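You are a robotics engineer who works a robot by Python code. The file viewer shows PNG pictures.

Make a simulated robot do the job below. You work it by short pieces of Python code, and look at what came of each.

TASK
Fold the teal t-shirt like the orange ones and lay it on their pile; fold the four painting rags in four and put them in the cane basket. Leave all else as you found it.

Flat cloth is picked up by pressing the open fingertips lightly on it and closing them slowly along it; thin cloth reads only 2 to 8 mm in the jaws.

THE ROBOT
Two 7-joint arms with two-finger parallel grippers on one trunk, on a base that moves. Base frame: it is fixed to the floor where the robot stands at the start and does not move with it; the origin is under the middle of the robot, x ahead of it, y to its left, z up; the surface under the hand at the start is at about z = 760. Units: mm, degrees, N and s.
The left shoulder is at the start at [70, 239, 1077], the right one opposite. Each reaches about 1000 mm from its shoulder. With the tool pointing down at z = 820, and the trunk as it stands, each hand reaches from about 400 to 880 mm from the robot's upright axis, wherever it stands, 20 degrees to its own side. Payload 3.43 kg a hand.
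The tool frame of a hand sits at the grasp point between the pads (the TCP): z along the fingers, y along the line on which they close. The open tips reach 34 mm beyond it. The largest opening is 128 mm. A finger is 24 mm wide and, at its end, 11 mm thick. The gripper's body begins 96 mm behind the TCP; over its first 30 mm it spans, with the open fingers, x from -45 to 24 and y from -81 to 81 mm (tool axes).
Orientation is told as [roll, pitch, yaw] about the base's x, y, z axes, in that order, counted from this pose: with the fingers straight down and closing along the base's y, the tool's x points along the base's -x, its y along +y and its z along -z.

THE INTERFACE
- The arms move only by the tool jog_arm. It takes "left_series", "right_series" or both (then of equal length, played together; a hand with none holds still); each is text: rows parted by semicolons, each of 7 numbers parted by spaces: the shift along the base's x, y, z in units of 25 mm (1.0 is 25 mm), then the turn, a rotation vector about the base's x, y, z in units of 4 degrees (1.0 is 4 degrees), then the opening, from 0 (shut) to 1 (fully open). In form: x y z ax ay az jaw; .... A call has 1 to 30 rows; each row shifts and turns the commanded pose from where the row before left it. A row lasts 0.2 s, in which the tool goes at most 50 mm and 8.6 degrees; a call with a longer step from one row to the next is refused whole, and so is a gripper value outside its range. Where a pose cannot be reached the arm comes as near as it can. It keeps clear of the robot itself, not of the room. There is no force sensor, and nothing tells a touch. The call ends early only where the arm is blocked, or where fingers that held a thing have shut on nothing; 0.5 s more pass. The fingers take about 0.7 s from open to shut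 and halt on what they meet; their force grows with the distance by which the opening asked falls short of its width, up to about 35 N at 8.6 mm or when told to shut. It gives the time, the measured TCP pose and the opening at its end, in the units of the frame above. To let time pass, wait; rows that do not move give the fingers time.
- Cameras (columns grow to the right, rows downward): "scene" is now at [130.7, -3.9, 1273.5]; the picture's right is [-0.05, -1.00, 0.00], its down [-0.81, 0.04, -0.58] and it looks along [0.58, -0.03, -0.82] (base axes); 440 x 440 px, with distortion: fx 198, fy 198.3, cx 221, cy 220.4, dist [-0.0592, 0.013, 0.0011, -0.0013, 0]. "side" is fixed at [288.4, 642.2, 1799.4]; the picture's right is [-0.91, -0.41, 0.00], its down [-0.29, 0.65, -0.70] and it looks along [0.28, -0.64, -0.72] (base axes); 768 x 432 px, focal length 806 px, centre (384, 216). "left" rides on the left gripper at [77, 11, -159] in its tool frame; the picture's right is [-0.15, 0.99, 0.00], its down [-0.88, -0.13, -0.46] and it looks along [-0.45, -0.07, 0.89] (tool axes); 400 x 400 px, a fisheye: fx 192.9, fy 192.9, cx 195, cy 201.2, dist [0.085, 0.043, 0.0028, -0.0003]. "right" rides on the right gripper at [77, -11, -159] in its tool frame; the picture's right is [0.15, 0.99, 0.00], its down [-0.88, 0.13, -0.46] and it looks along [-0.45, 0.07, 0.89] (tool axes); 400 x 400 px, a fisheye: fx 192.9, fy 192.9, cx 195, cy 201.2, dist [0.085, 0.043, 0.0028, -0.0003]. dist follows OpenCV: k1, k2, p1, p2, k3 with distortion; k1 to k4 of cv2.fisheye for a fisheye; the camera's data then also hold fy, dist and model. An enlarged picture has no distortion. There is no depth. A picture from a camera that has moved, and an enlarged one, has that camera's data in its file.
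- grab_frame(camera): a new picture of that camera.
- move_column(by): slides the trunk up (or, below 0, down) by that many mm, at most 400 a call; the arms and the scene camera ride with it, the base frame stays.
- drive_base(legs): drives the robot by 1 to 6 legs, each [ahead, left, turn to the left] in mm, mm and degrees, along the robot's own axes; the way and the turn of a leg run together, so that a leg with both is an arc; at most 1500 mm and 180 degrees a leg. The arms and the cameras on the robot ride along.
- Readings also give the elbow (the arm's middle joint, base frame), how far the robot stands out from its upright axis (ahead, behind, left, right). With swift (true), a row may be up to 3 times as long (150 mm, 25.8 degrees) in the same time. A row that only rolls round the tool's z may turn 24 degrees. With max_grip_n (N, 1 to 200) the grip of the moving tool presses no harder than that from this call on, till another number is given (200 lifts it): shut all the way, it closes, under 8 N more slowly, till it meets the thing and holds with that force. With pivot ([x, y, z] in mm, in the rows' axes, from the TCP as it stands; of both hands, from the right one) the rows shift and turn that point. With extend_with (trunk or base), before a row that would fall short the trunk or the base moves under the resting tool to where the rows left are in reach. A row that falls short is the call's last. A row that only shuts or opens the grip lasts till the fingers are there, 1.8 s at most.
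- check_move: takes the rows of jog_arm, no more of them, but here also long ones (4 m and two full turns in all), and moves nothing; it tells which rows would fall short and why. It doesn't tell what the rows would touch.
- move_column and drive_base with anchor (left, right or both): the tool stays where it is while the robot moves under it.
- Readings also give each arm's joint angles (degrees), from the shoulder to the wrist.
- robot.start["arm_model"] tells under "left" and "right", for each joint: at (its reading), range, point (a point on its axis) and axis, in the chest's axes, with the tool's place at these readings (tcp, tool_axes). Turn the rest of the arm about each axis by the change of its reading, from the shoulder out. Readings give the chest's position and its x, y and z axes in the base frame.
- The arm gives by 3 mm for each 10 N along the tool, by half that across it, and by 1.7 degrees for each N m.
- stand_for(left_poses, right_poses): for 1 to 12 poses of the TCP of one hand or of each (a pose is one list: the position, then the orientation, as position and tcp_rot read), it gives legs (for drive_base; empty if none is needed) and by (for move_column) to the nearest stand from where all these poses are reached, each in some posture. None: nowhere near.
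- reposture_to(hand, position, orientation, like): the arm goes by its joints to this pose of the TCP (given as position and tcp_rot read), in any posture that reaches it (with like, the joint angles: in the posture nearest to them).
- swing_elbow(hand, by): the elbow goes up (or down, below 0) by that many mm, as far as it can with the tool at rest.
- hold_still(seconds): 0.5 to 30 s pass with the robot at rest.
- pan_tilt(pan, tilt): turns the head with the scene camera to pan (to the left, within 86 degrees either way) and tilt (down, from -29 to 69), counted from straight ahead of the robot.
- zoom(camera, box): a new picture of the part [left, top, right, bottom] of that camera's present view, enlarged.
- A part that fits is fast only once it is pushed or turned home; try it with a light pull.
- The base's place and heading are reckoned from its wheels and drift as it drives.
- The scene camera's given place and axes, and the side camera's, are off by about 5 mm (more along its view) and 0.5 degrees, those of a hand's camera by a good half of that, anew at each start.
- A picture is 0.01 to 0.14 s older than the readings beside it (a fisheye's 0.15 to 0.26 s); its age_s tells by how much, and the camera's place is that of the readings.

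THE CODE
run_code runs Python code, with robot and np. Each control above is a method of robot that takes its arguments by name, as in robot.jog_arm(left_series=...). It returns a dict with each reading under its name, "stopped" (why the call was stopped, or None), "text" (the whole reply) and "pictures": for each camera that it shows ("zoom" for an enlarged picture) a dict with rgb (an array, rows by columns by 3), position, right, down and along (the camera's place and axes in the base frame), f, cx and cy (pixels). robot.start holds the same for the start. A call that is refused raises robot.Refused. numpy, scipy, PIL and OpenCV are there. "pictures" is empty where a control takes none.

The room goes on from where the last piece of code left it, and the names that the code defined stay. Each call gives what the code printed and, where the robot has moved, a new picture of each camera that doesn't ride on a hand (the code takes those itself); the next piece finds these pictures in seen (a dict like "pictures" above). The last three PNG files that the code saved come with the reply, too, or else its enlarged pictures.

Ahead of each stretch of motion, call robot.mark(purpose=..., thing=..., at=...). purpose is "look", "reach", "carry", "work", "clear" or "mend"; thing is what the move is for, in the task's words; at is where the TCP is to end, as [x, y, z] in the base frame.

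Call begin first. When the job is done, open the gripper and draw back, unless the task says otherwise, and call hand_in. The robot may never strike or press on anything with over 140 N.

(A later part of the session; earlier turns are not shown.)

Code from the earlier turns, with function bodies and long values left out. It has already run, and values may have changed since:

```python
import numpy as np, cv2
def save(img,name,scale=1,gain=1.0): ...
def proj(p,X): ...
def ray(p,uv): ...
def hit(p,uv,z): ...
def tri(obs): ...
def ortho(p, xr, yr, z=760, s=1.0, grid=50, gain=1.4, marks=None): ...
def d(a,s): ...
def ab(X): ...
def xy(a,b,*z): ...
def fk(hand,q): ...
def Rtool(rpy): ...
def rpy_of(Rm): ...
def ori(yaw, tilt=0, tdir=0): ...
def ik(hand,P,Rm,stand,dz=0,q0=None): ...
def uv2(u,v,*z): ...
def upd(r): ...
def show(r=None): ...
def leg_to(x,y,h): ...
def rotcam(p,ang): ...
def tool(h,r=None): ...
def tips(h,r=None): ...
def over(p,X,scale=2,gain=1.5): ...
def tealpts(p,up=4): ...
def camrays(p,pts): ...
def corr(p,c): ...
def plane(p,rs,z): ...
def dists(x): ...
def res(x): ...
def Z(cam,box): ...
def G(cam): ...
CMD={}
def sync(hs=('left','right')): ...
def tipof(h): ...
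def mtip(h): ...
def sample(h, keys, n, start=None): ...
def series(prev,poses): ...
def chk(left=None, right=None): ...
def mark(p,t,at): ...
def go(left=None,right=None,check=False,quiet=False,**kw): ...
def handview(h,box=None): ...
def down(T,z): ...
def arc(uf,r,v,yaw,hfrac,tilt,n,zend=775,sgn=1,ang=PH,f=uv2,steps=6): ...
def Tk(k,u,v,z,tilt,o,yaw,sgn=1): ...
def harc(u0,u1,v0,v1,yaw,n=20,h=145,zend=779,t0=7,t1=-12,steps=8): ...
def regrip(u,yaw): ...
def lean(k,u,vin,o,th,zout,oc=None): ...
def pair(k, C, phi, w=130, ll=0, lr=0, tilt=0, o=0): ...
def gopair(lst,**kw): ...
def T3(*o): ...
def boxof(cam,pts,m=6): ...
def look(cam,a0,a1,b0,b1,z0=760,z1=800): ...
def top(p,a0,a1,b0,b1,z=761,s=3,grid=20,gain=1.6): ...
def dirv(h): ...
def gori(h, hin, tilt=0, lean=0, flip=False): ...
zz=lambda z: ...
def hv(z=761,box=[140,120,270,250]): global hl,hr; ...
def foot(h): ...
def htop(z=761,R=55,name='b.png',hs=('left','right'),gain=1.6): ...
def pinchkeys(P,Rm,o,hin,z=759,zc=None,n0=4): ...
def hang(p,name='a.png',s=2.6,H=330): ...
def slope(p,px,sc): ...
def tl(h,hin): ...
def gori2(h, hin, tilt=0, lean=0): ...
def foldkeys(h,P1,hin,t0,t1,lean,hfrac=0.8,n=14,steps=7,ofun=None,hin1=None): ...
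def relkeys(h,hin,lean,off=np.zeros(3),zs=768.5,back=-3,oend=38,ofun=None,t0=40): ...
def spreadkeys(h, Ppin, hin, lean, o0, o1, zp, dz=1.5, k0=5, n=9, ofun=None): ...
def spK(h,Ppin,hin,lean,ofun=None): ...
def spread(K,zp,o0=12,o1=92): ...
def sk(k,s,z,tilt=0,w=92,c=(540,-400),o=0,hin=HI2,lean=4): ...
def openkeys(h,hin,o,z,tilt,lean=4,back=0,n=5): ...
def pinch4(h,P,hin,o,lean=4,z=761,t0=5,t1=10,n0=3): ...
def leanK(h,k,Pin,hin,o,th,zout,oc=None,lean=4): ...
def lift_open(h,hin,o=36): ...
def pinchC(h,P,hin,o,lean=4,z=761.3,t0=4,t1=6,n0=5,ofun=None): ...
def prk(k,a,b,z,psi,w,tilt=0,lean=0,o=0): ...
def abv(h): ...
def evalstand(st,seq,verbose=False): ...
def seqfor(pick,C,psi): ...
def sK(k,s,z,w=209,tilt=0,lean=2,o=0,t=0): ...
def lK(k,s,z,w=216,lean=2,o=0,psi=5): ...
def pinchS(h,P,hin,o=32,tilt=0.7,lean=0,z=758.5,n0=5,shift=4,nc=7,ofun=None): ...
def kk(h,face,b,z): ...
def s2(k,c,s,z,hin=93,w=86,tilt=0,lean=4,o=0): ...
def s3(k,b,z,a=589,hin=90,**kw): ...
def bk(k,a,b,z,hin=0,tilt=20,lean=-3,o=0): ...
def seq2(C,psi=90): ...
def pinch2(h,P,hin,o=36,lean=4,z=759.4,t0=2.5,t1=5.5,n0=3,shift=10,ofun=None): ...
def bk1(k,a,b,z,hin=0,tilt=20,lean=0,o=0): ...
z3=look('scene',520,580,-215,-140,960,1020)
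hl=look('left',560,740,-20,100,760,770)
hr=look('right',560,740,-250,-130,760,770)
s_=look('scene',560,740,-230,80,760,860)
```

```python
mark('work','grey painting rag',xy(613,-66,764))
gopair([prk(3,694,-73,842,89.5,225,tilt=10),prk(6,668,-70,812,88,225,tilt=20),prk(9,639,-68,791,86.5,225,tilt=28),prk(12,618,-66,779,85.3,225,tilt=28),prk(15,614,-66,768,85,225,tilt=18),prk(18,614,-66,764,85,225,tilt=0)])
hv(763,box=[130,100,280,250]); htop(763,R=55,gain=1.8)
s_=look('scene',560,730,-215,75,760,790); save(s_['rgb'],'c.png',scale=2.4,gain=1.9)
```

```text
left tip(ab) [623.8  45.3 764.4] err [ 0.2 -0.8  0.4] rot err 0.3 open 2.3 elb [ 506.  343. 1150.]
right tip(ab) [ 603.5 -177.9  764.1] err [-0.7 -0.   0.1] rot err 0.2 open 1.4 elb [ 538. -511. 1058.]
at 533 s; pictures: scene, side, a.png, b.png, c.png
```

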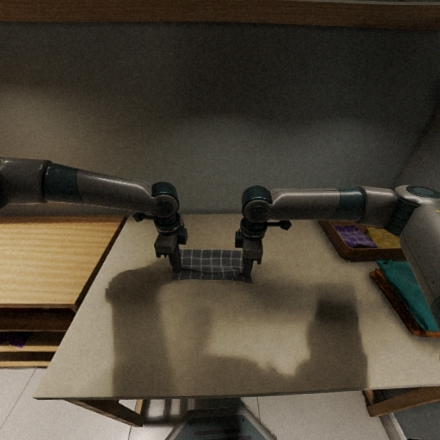

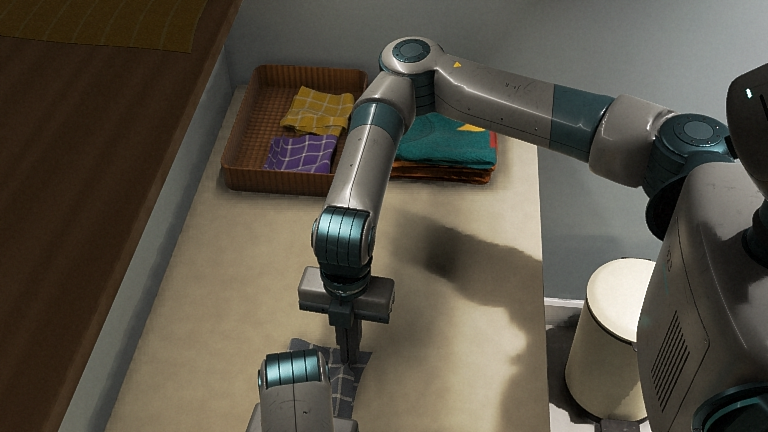

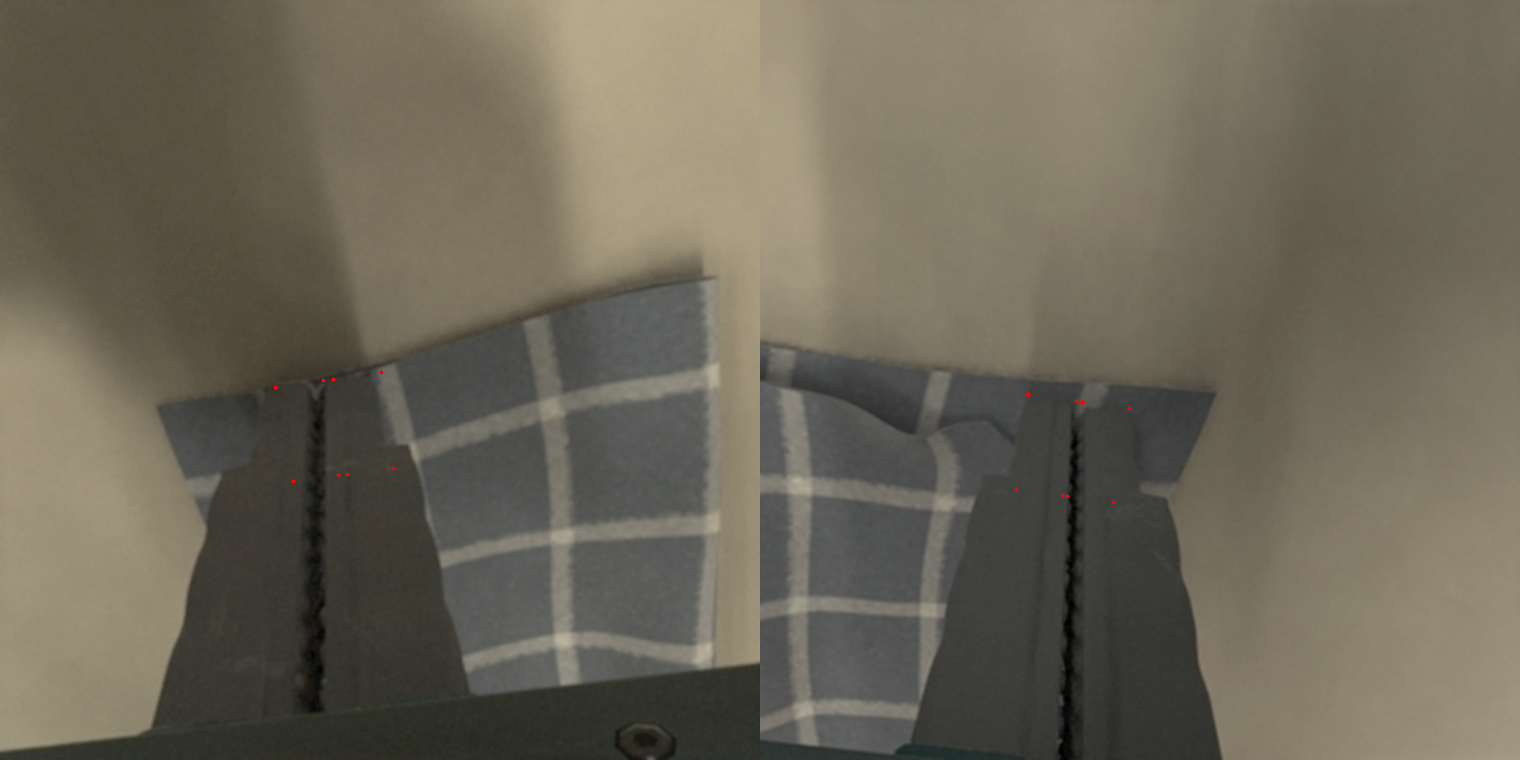

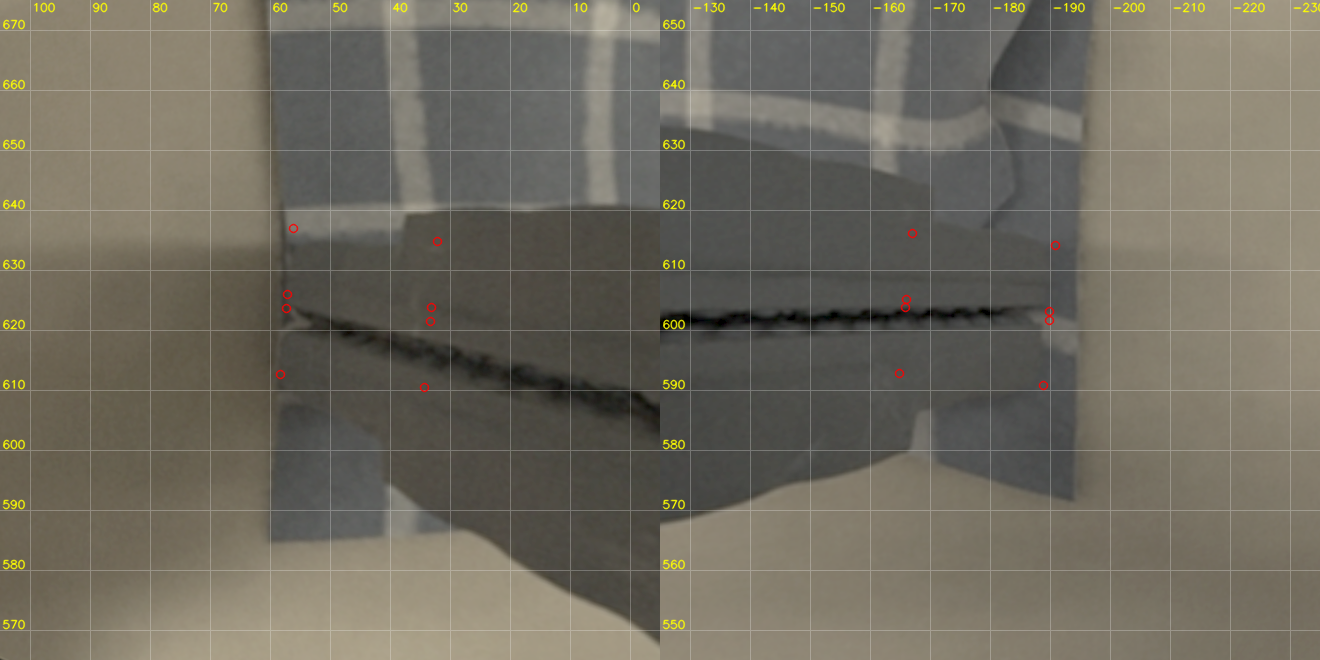

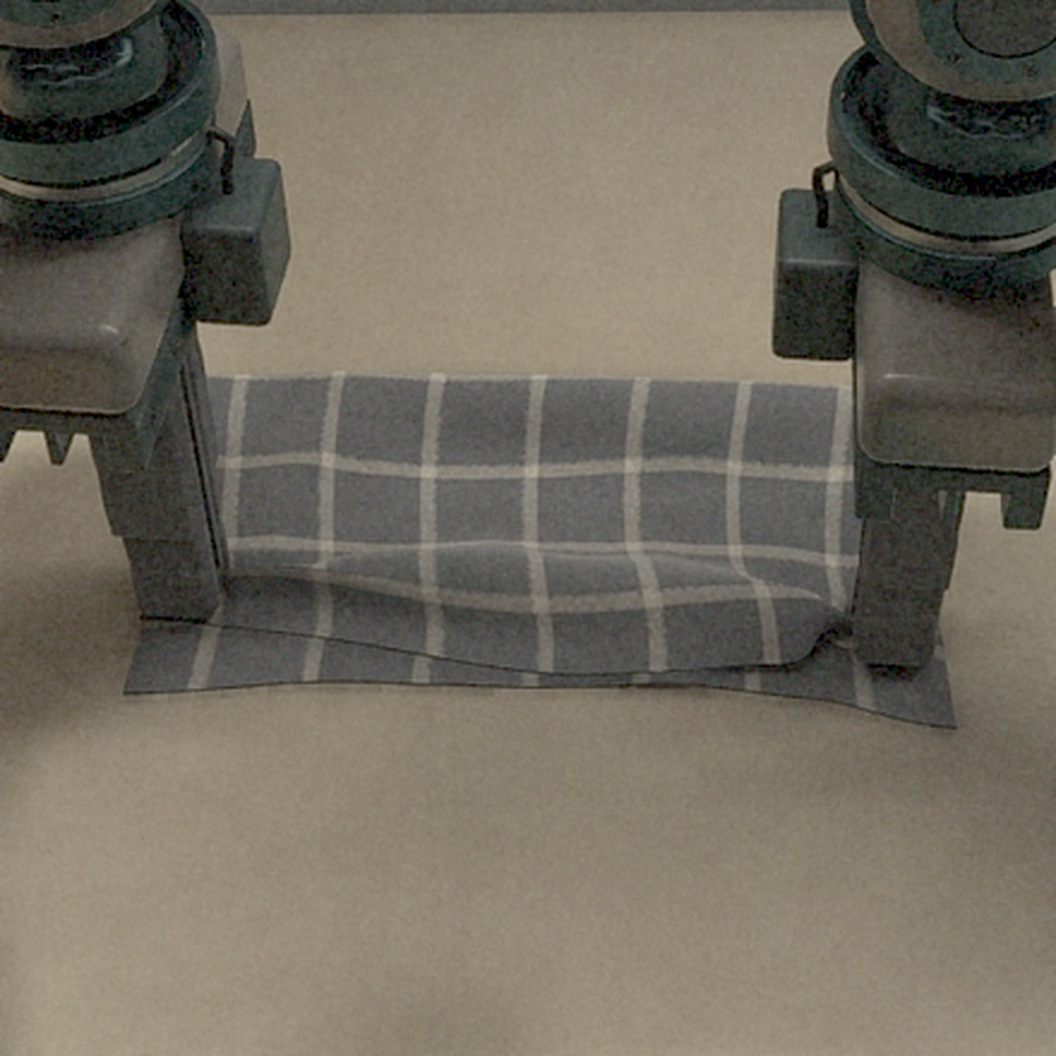

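```python
mark('work','grey painting rag',xy(604,-175,764))
Rl=CMD['left'][1]; Rr=CMD['right'][1]
go(left=[(2,xy(622.5,46,760.9),None,0),(3,xy(622.5,46,760.7),None,0),(10,xy(607,47,760.7),None,33),(11,xy(607,47,761),None,33),(14,xy(607,47,790),None,33)],
   right=[(9,tipof('right'),None,0),(12,xy(600,-179,785),None,0),(14,xy(592,-186,791),None,0)])
hv(763,box=[130,100,280,250])
z3=look('scene',570,640,-215,-140,760,800); save(z3['rgb'],'b.png',2,2.1)
sd=look('side',560,660,-215,-130,760,800); save(sd['rgb'],'c.png',1.3,1.8)
```

```text
left tip(ab) [607.1  46.6 789.9] err [ 0.2 -0.3 -0.1] rot err 0.2 open 32.8 elb [ 498.  351. 1169.]
right tip(ab) [ 591.9 -186.3  790.5] err [-0.  -0.3 -0.5] rot err 0.2 open 1.4 elb [ 533. -521. 1078.]
at 537 s; pictures: scene, side, a.png, b.png, c.png
```

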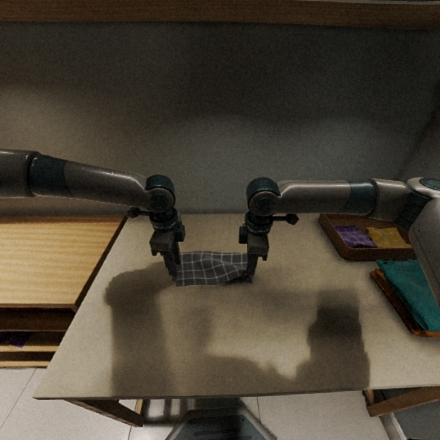

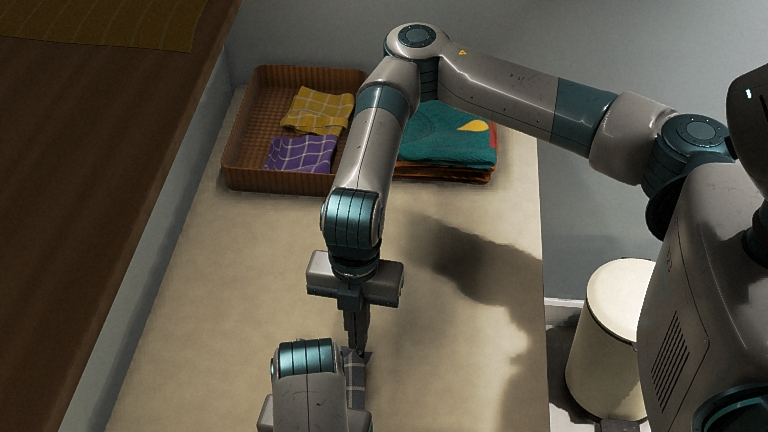

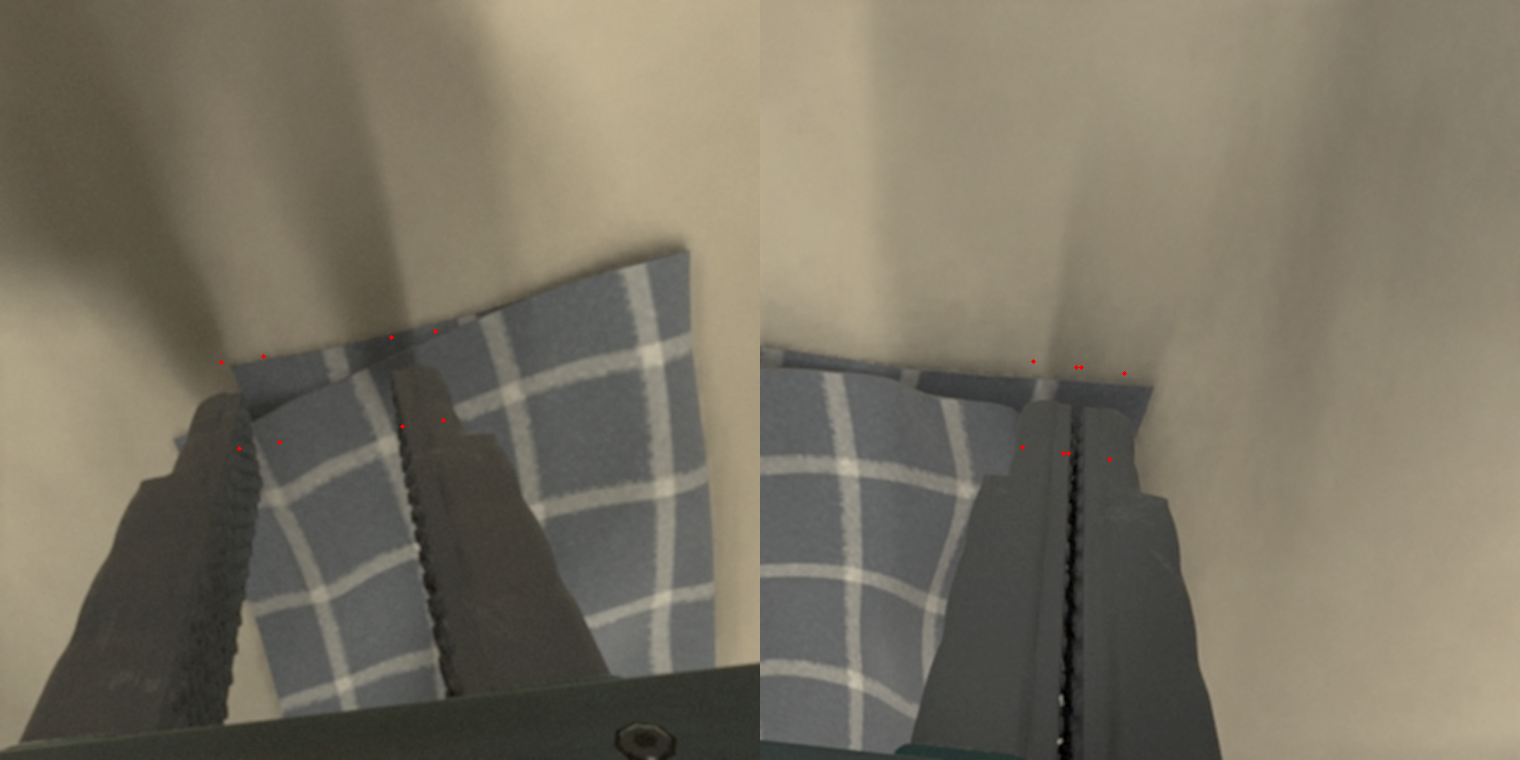

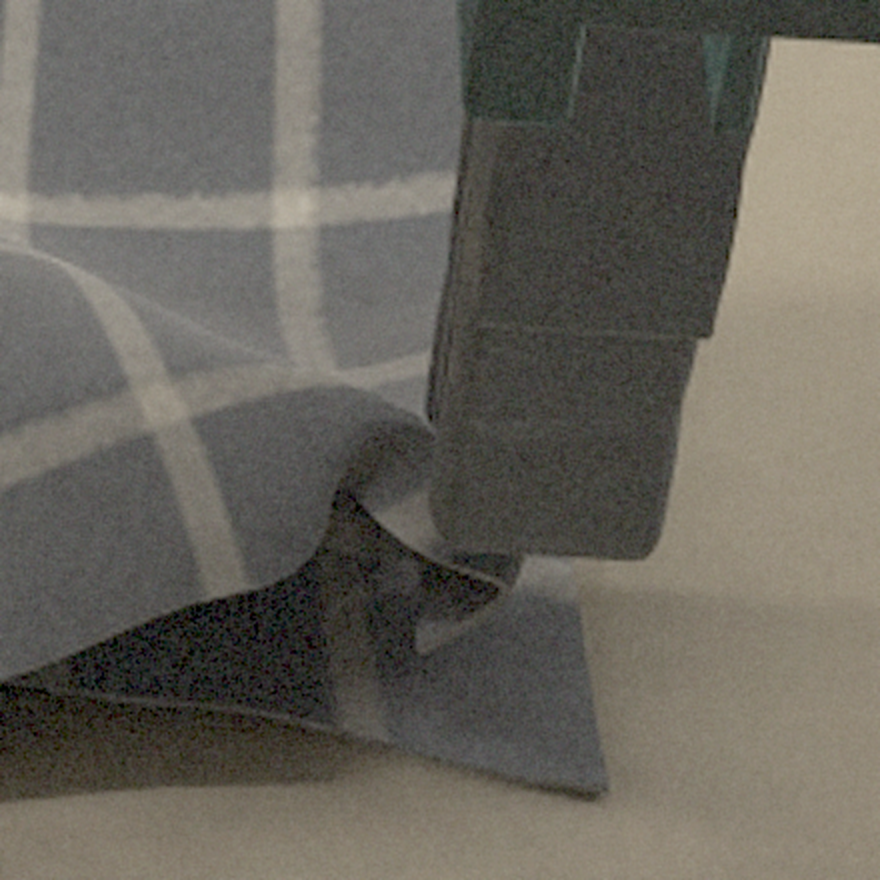

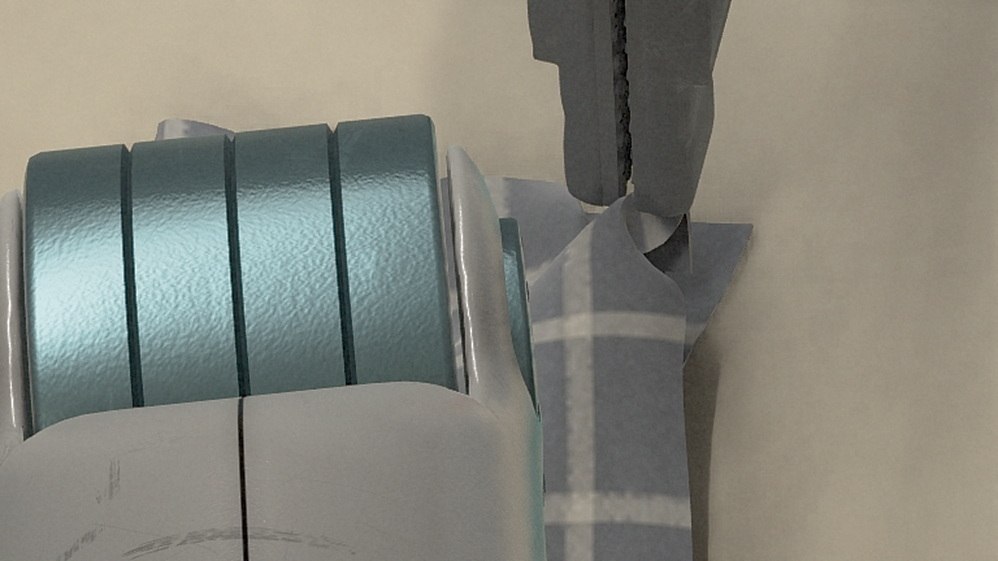

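```python
go(right=[(2,xy(592,-186,781),None,0),(5,xy(601,-178,772),None,0),(8,xy(610,-170,765),None,0)])
hv(763,box=[130,100,280,250])
z3=look('scene',570,640,-215,-140,760,800); save(z3['rgb'],'b.png',2,2.1)
s_=look('scene',560,730,-215,75,760,790); save(top(s_,550,740,-220,80,z=763,s=3.2,grid=10,gain=1.9),'c.png')
```

```text
right tip(ab) [ 609.5 -170.6  765. ] err [-0.3 -0.7  0. ] rot err 0.2 open 1.4 elb [ 542. -502. 1061.]
at 539 s; pictures: scene, side, a.png, b.png, c.png
```

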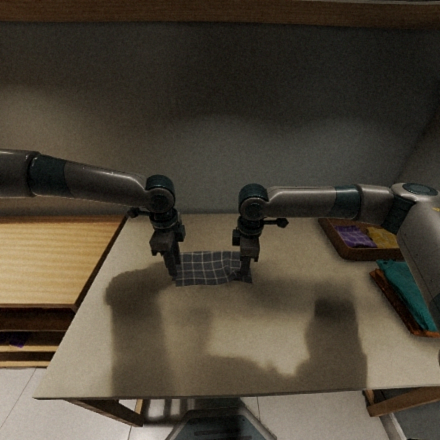

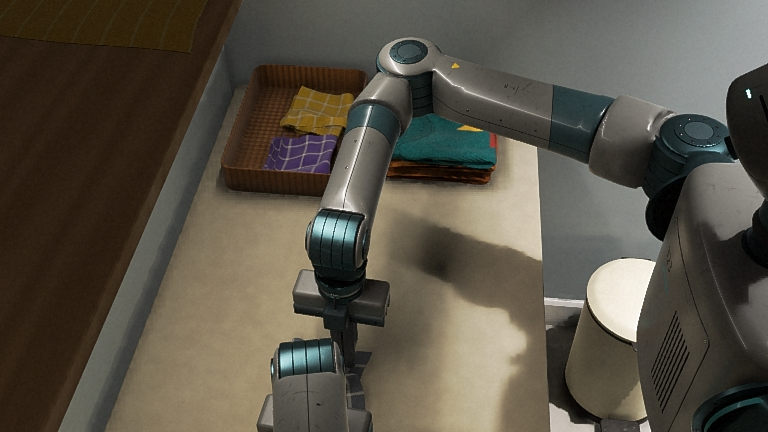

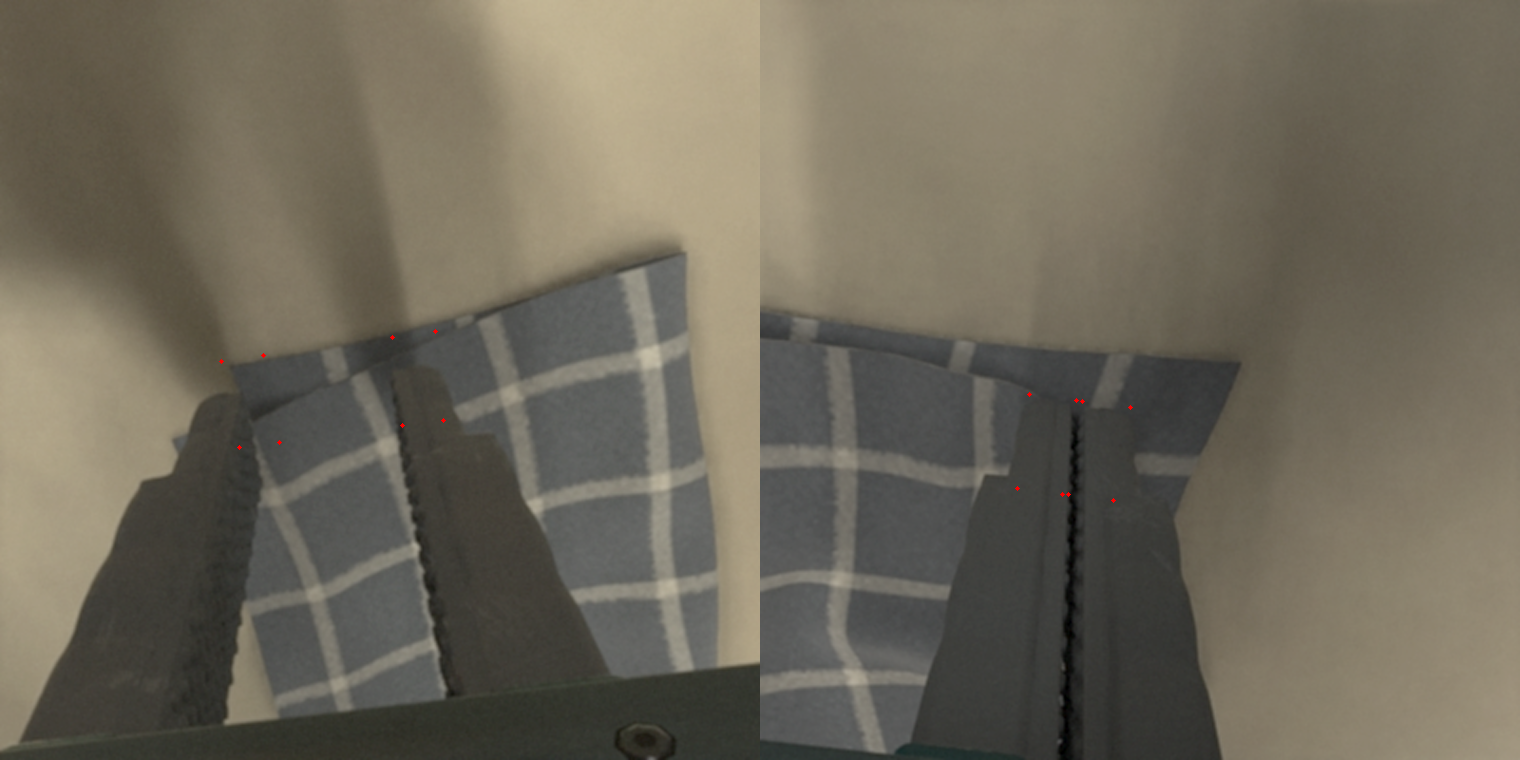

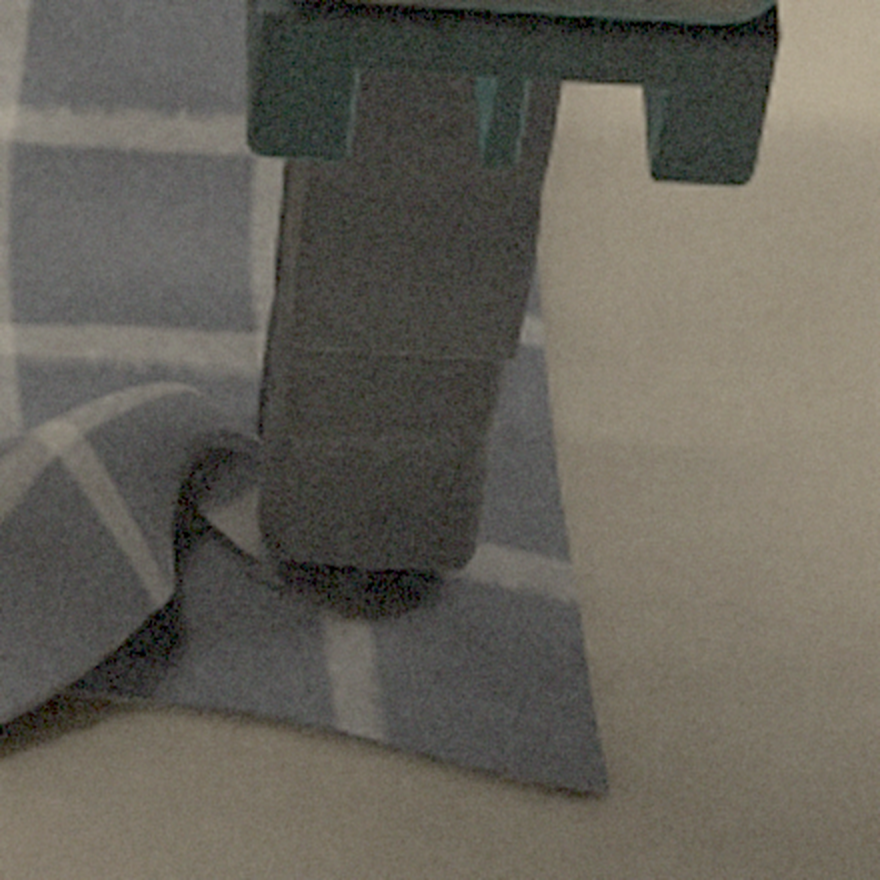

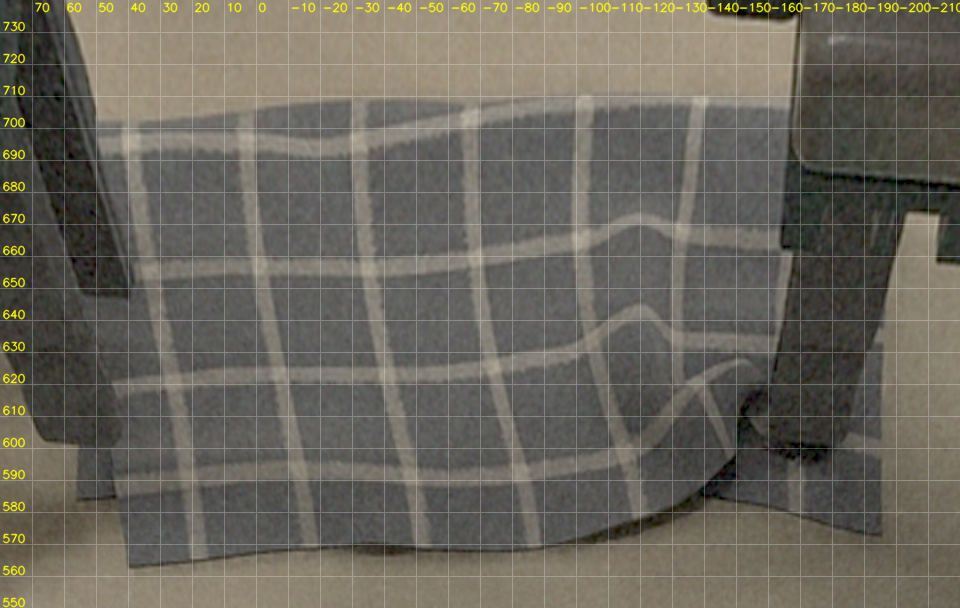

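```python
mark('mend','grey painting rag',xy(612,43,762))
Rl=gori2('left',0,0,0)
go(left=[(3,xy(597,27,772),Rl,24),(5,xy(596,26,762.3),None,24),(6,xy(596,26,761.0),None,24),(13,xy(611,43,761.0),None,24),(14,xy(611,43,761.2),None,24),(16,xy(611,43,782),None,24)],
   right=[(7,tipof('right'),None,0),(13,xy(606,-178,765),None,0),(16,None,None,0)])
hv(763,box=[130,100,280,250])
z3=look('scene',570,640,-215,-140,760,800); save(z3['rgb'],'b.png',2,2.1)
s_=look('scene',560,730,-215,75,760,790); save(top(s_,550,740,-220,80,z=763,s=3.2,grid=10,gain=1.9),'c.png')
```

```text
left tip(ab) [610.5  43.3 782.1] err [-0.5  0.1  0.1] rot err 0.2 open 23.8 elb [ 502.  346. 1165.]
right tip(ab) [ 605.9 -178.4  765. ] err [-0.  -0.4  0. ] rot err 0.2 open 1.4 elb [ 538. -511. 1062.]
at 542 s; pictures: scene, side, a.png, b.png, c.png
```

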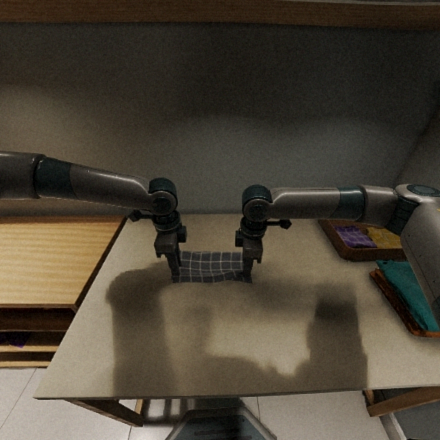

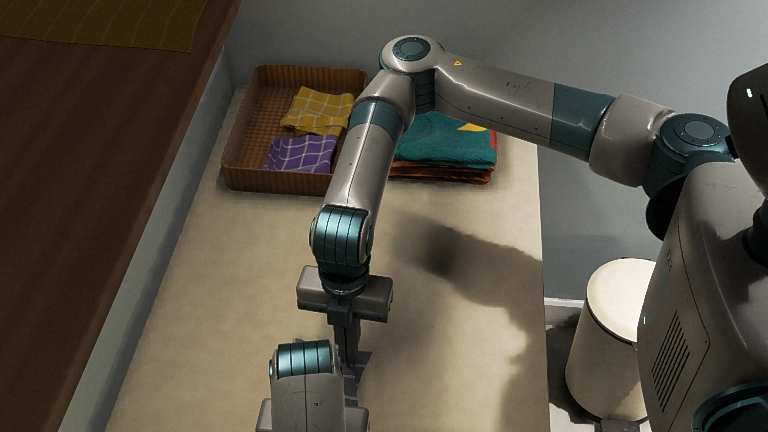

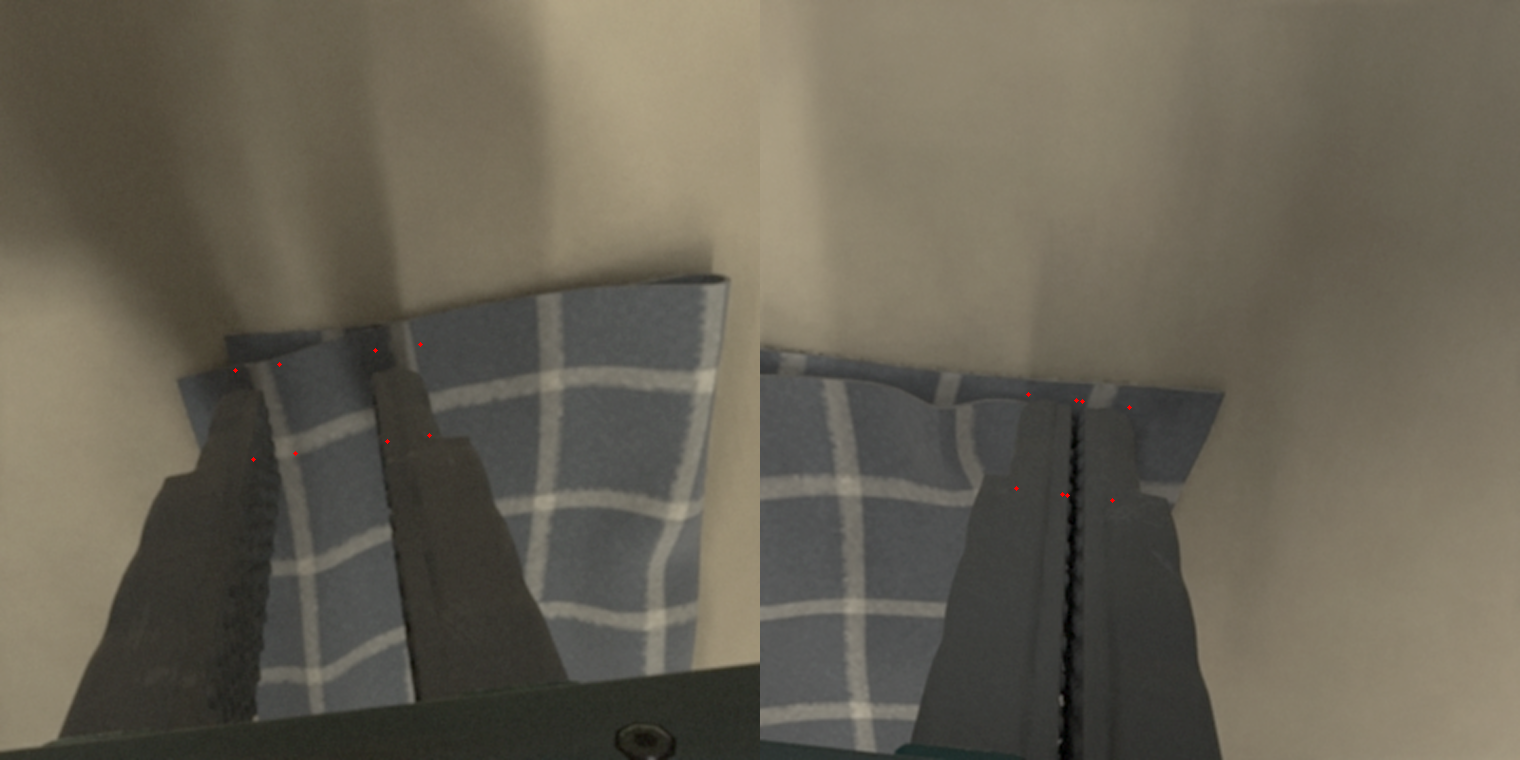

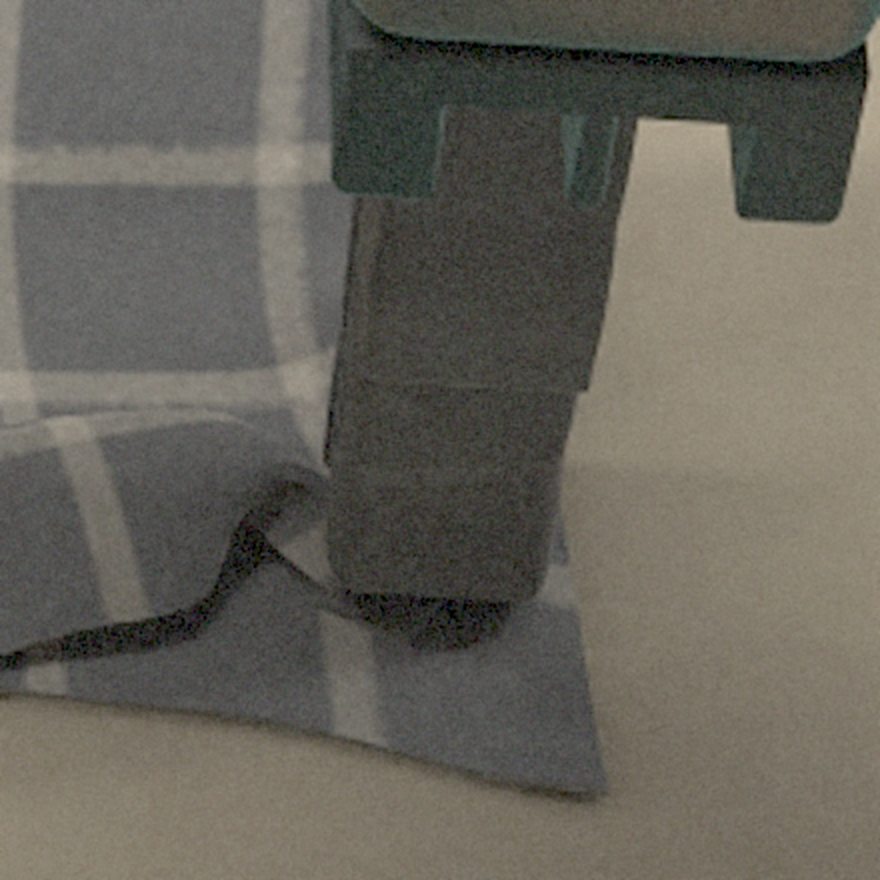

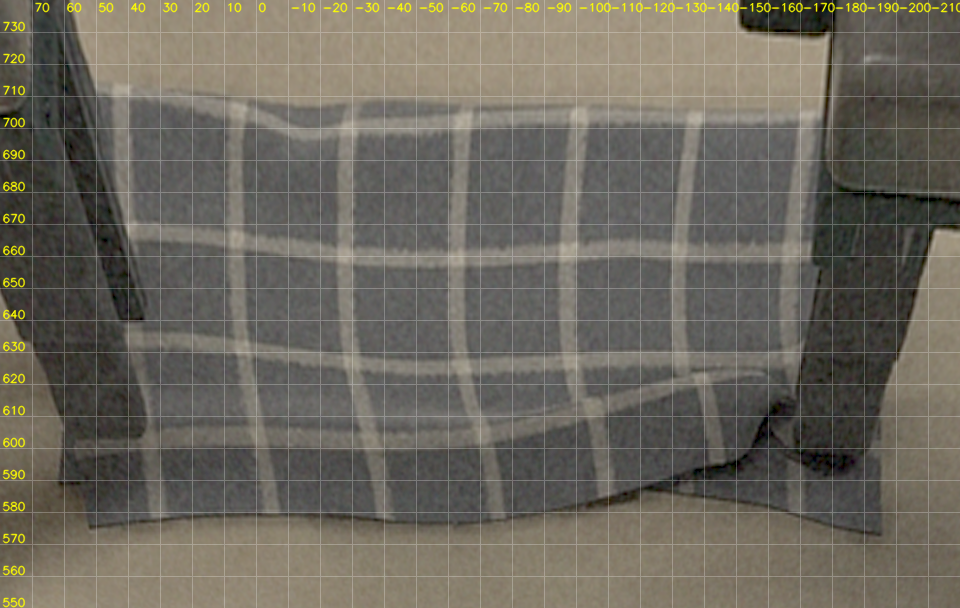

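```python
mark('clear','grey painting rag',xy(597,-178,795))
go(right=[(4,xy(596,-179,766),None,24),(7,xy(596,-178,795),None,26)])
z3=look('scene',570,640,-215,-140,760,800); save(z3['rgb'],'b.png',2,2.1)
s_=look('scene',560,730,-215,75,760,790); save(top(s_,550,740,-220,80,z=763,s=3.2,grid=10,gain=1.9),'c.png')
zl=look('left',570,720,20,80,760,770); save(top(zl,560,730,0,90,z=762.5,s=5,grid=10,gain=1.7),'a.png')
```

```text
right tip(ab) [ 595.8 -178.7  794.9] err [ 0.  -0.8 -0.1] rot err 0.3 open 24.4 elb [ 537. -514. 1078.]
at 544 s; pictures: scene, side, b.png, c.png, a.png
```

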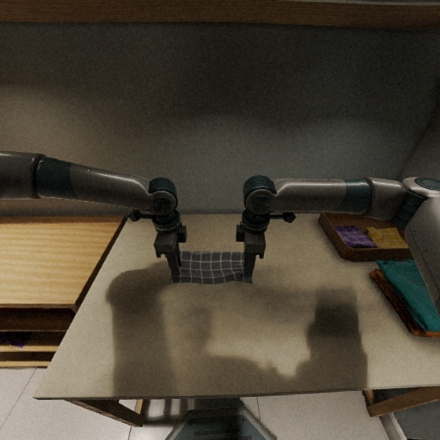

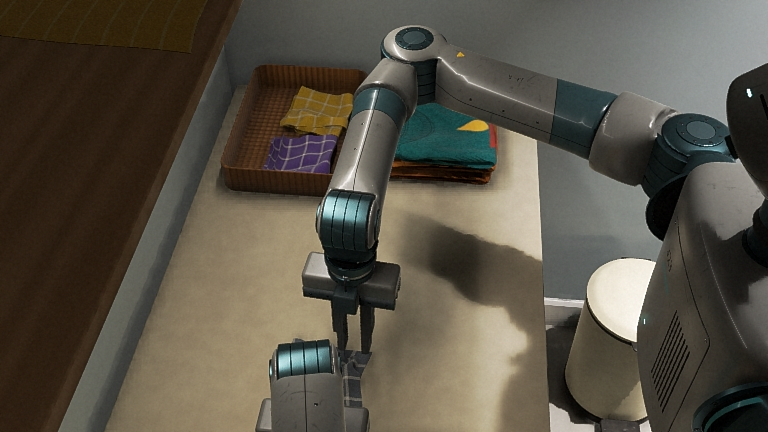

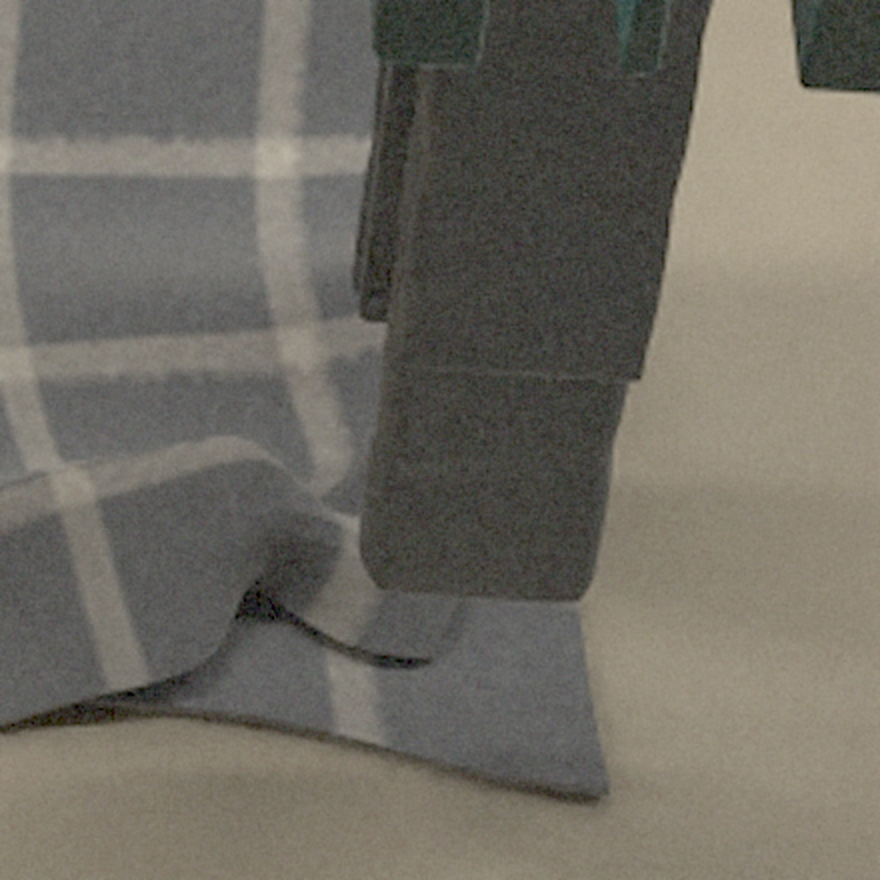

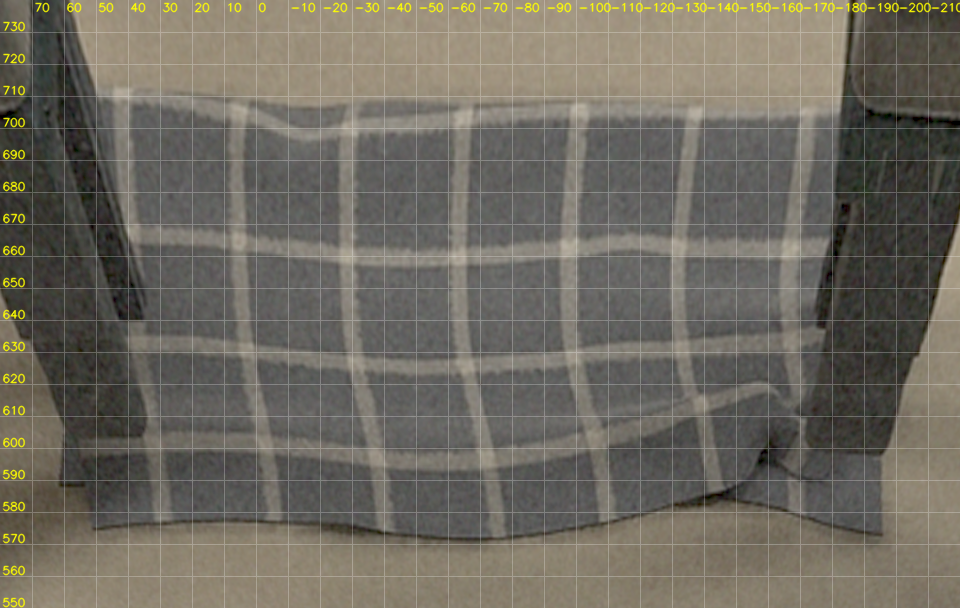

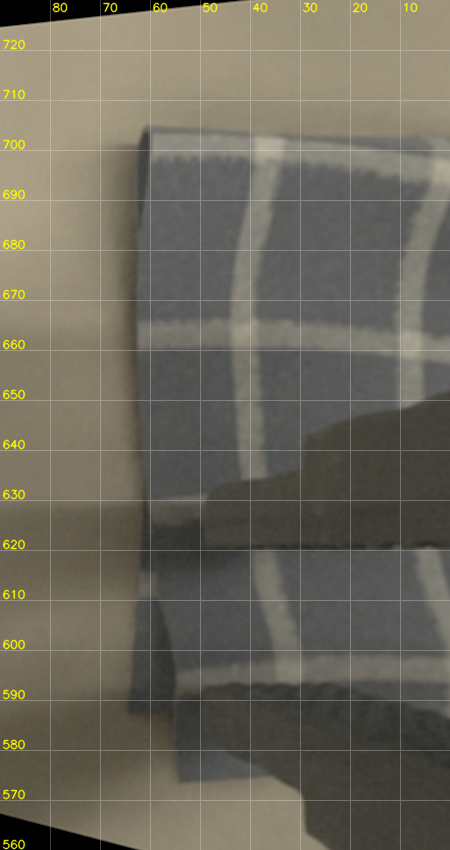

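```python
mark('reach','grey painting rag',xy(646,47,785))
go(left=[(2,xy(620,46,797),None,36),(8,xy(678,55,812),gori('left',136,-1,2),36),(16,xy(689.5,47,785),gori2('left',-90,2.3,4),36)],
   right=[(8,xy(582,-70,812),gori('right',132,-1,2),36),(16,xy(603.5,47,785),gori2('right',-90,2.3,4),36)])
hv(762); htop(762.5,R=50,gain=1.8)
```

```text
rows 19
left tip(ab) [689.5  46.2 785.2] err [ 0.2 -0.7  0.2] rot err 0.2 open 36.8 elb [ 517.  331. 1122.]
right tip(ab) [603.2  46.5 784.5] err [-0.1 -0.5 -0.5] rot err 0.1 open 34.4 elb [ 577. -281. 1077.]
at 549 s; pictures: scene, side, a.png, b.png
```

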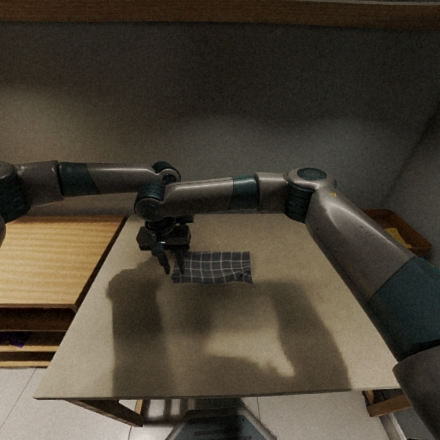

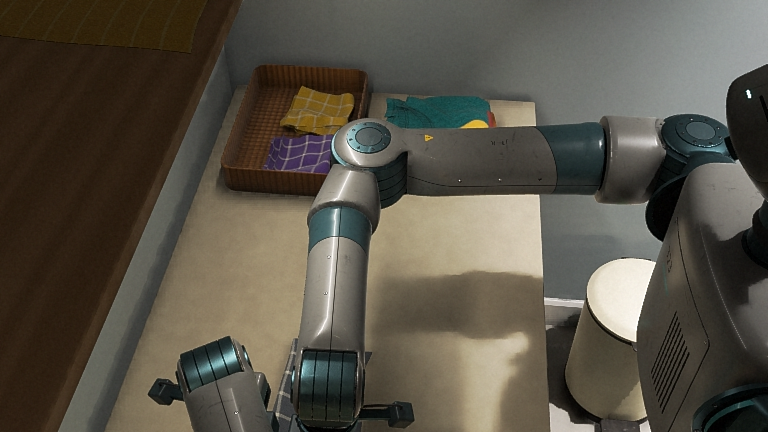

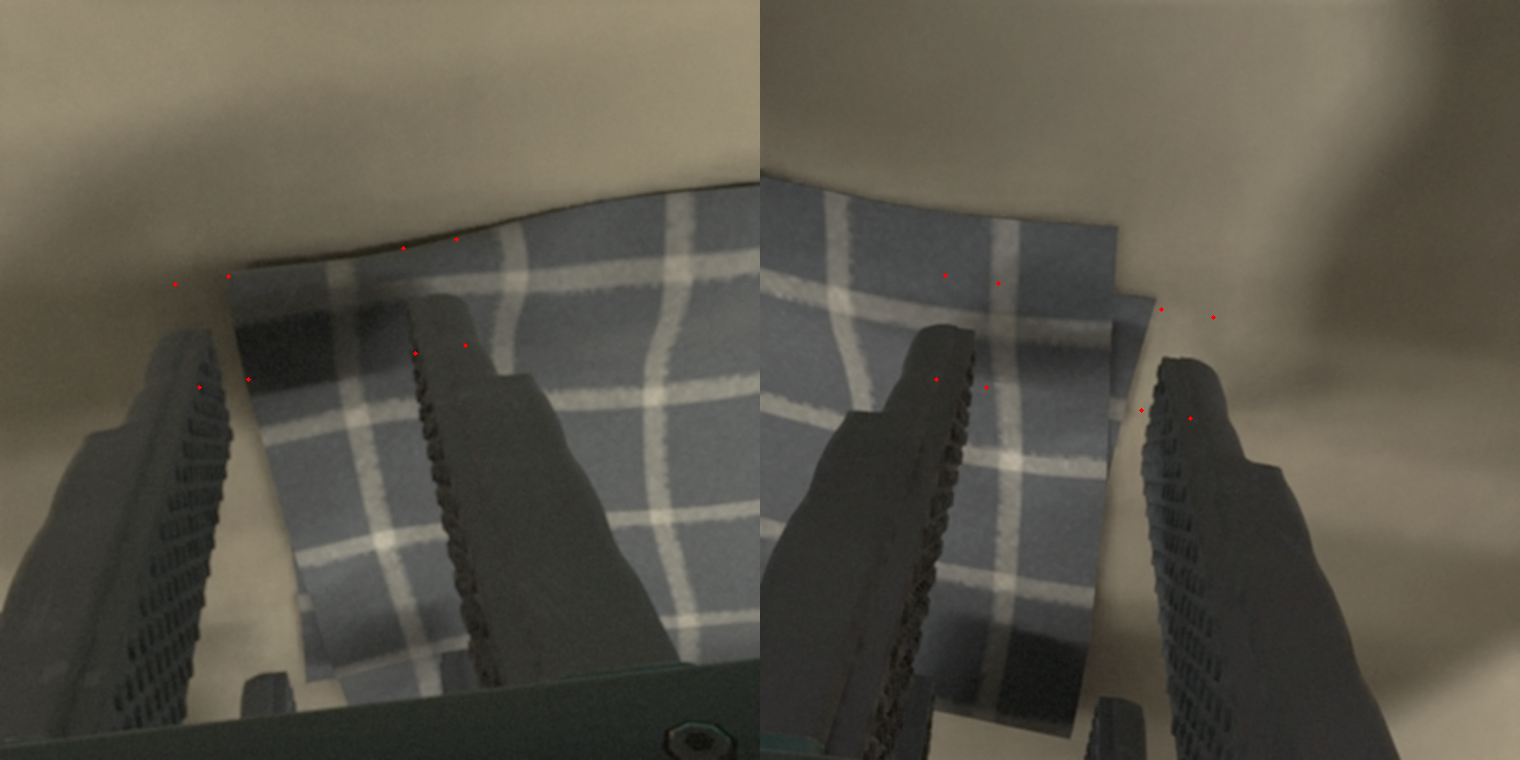

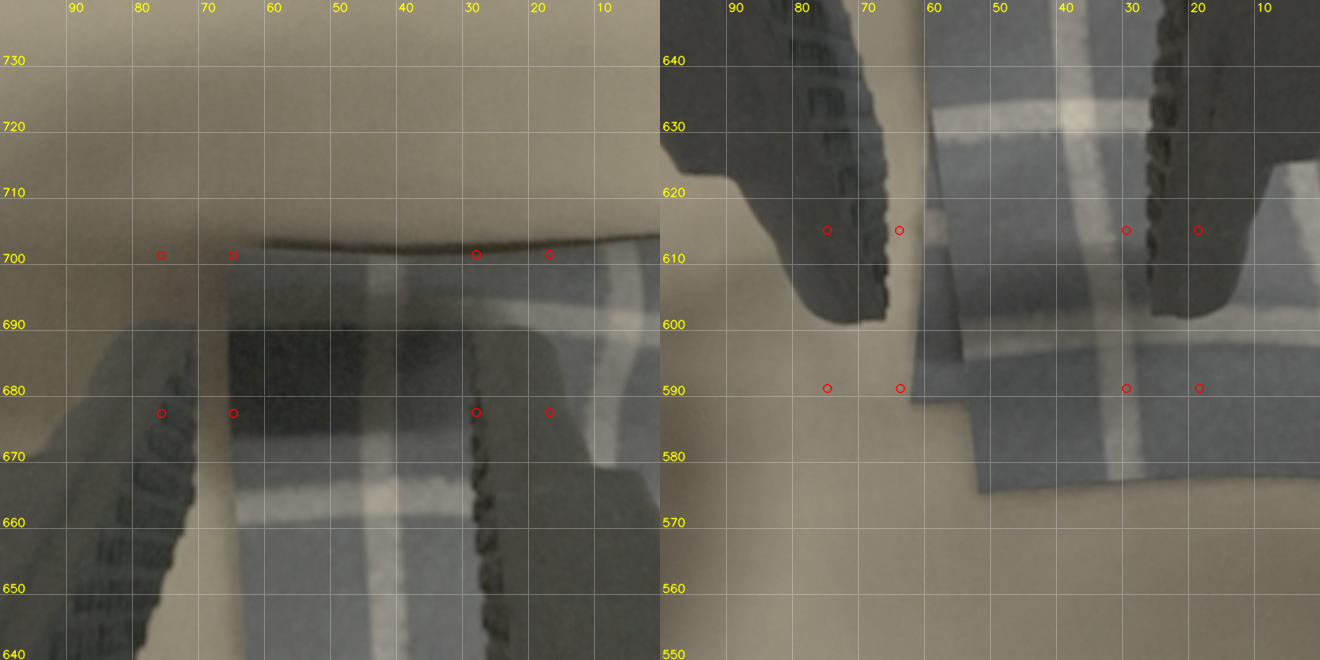

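```python
mark('reach','grey painting rag',xy(646,38,759))
r=go(left=pinch2('left',xy(689.3,47.7),-90,z=759.3,ofun=gori2),right=pinch2('right',xy(603.5,47.7),-90,z=759.4,ofun=gori2))
hv(box=[150,130,250,230])
```

```text
left tip(ab) [690.6  39.2 762.1] err [0.8 1.9 2.8] rot err 0.3 open 6.1 elb [ 517.  335. 1104.]
right tip(ab) [603.3  39.5 762.1] err [-0.7  1.6  2.7] rot err 0.4 open 2.4 elb [ 576. -275. 1065.]
at 552 s; pictures: scene, side, a.png
```

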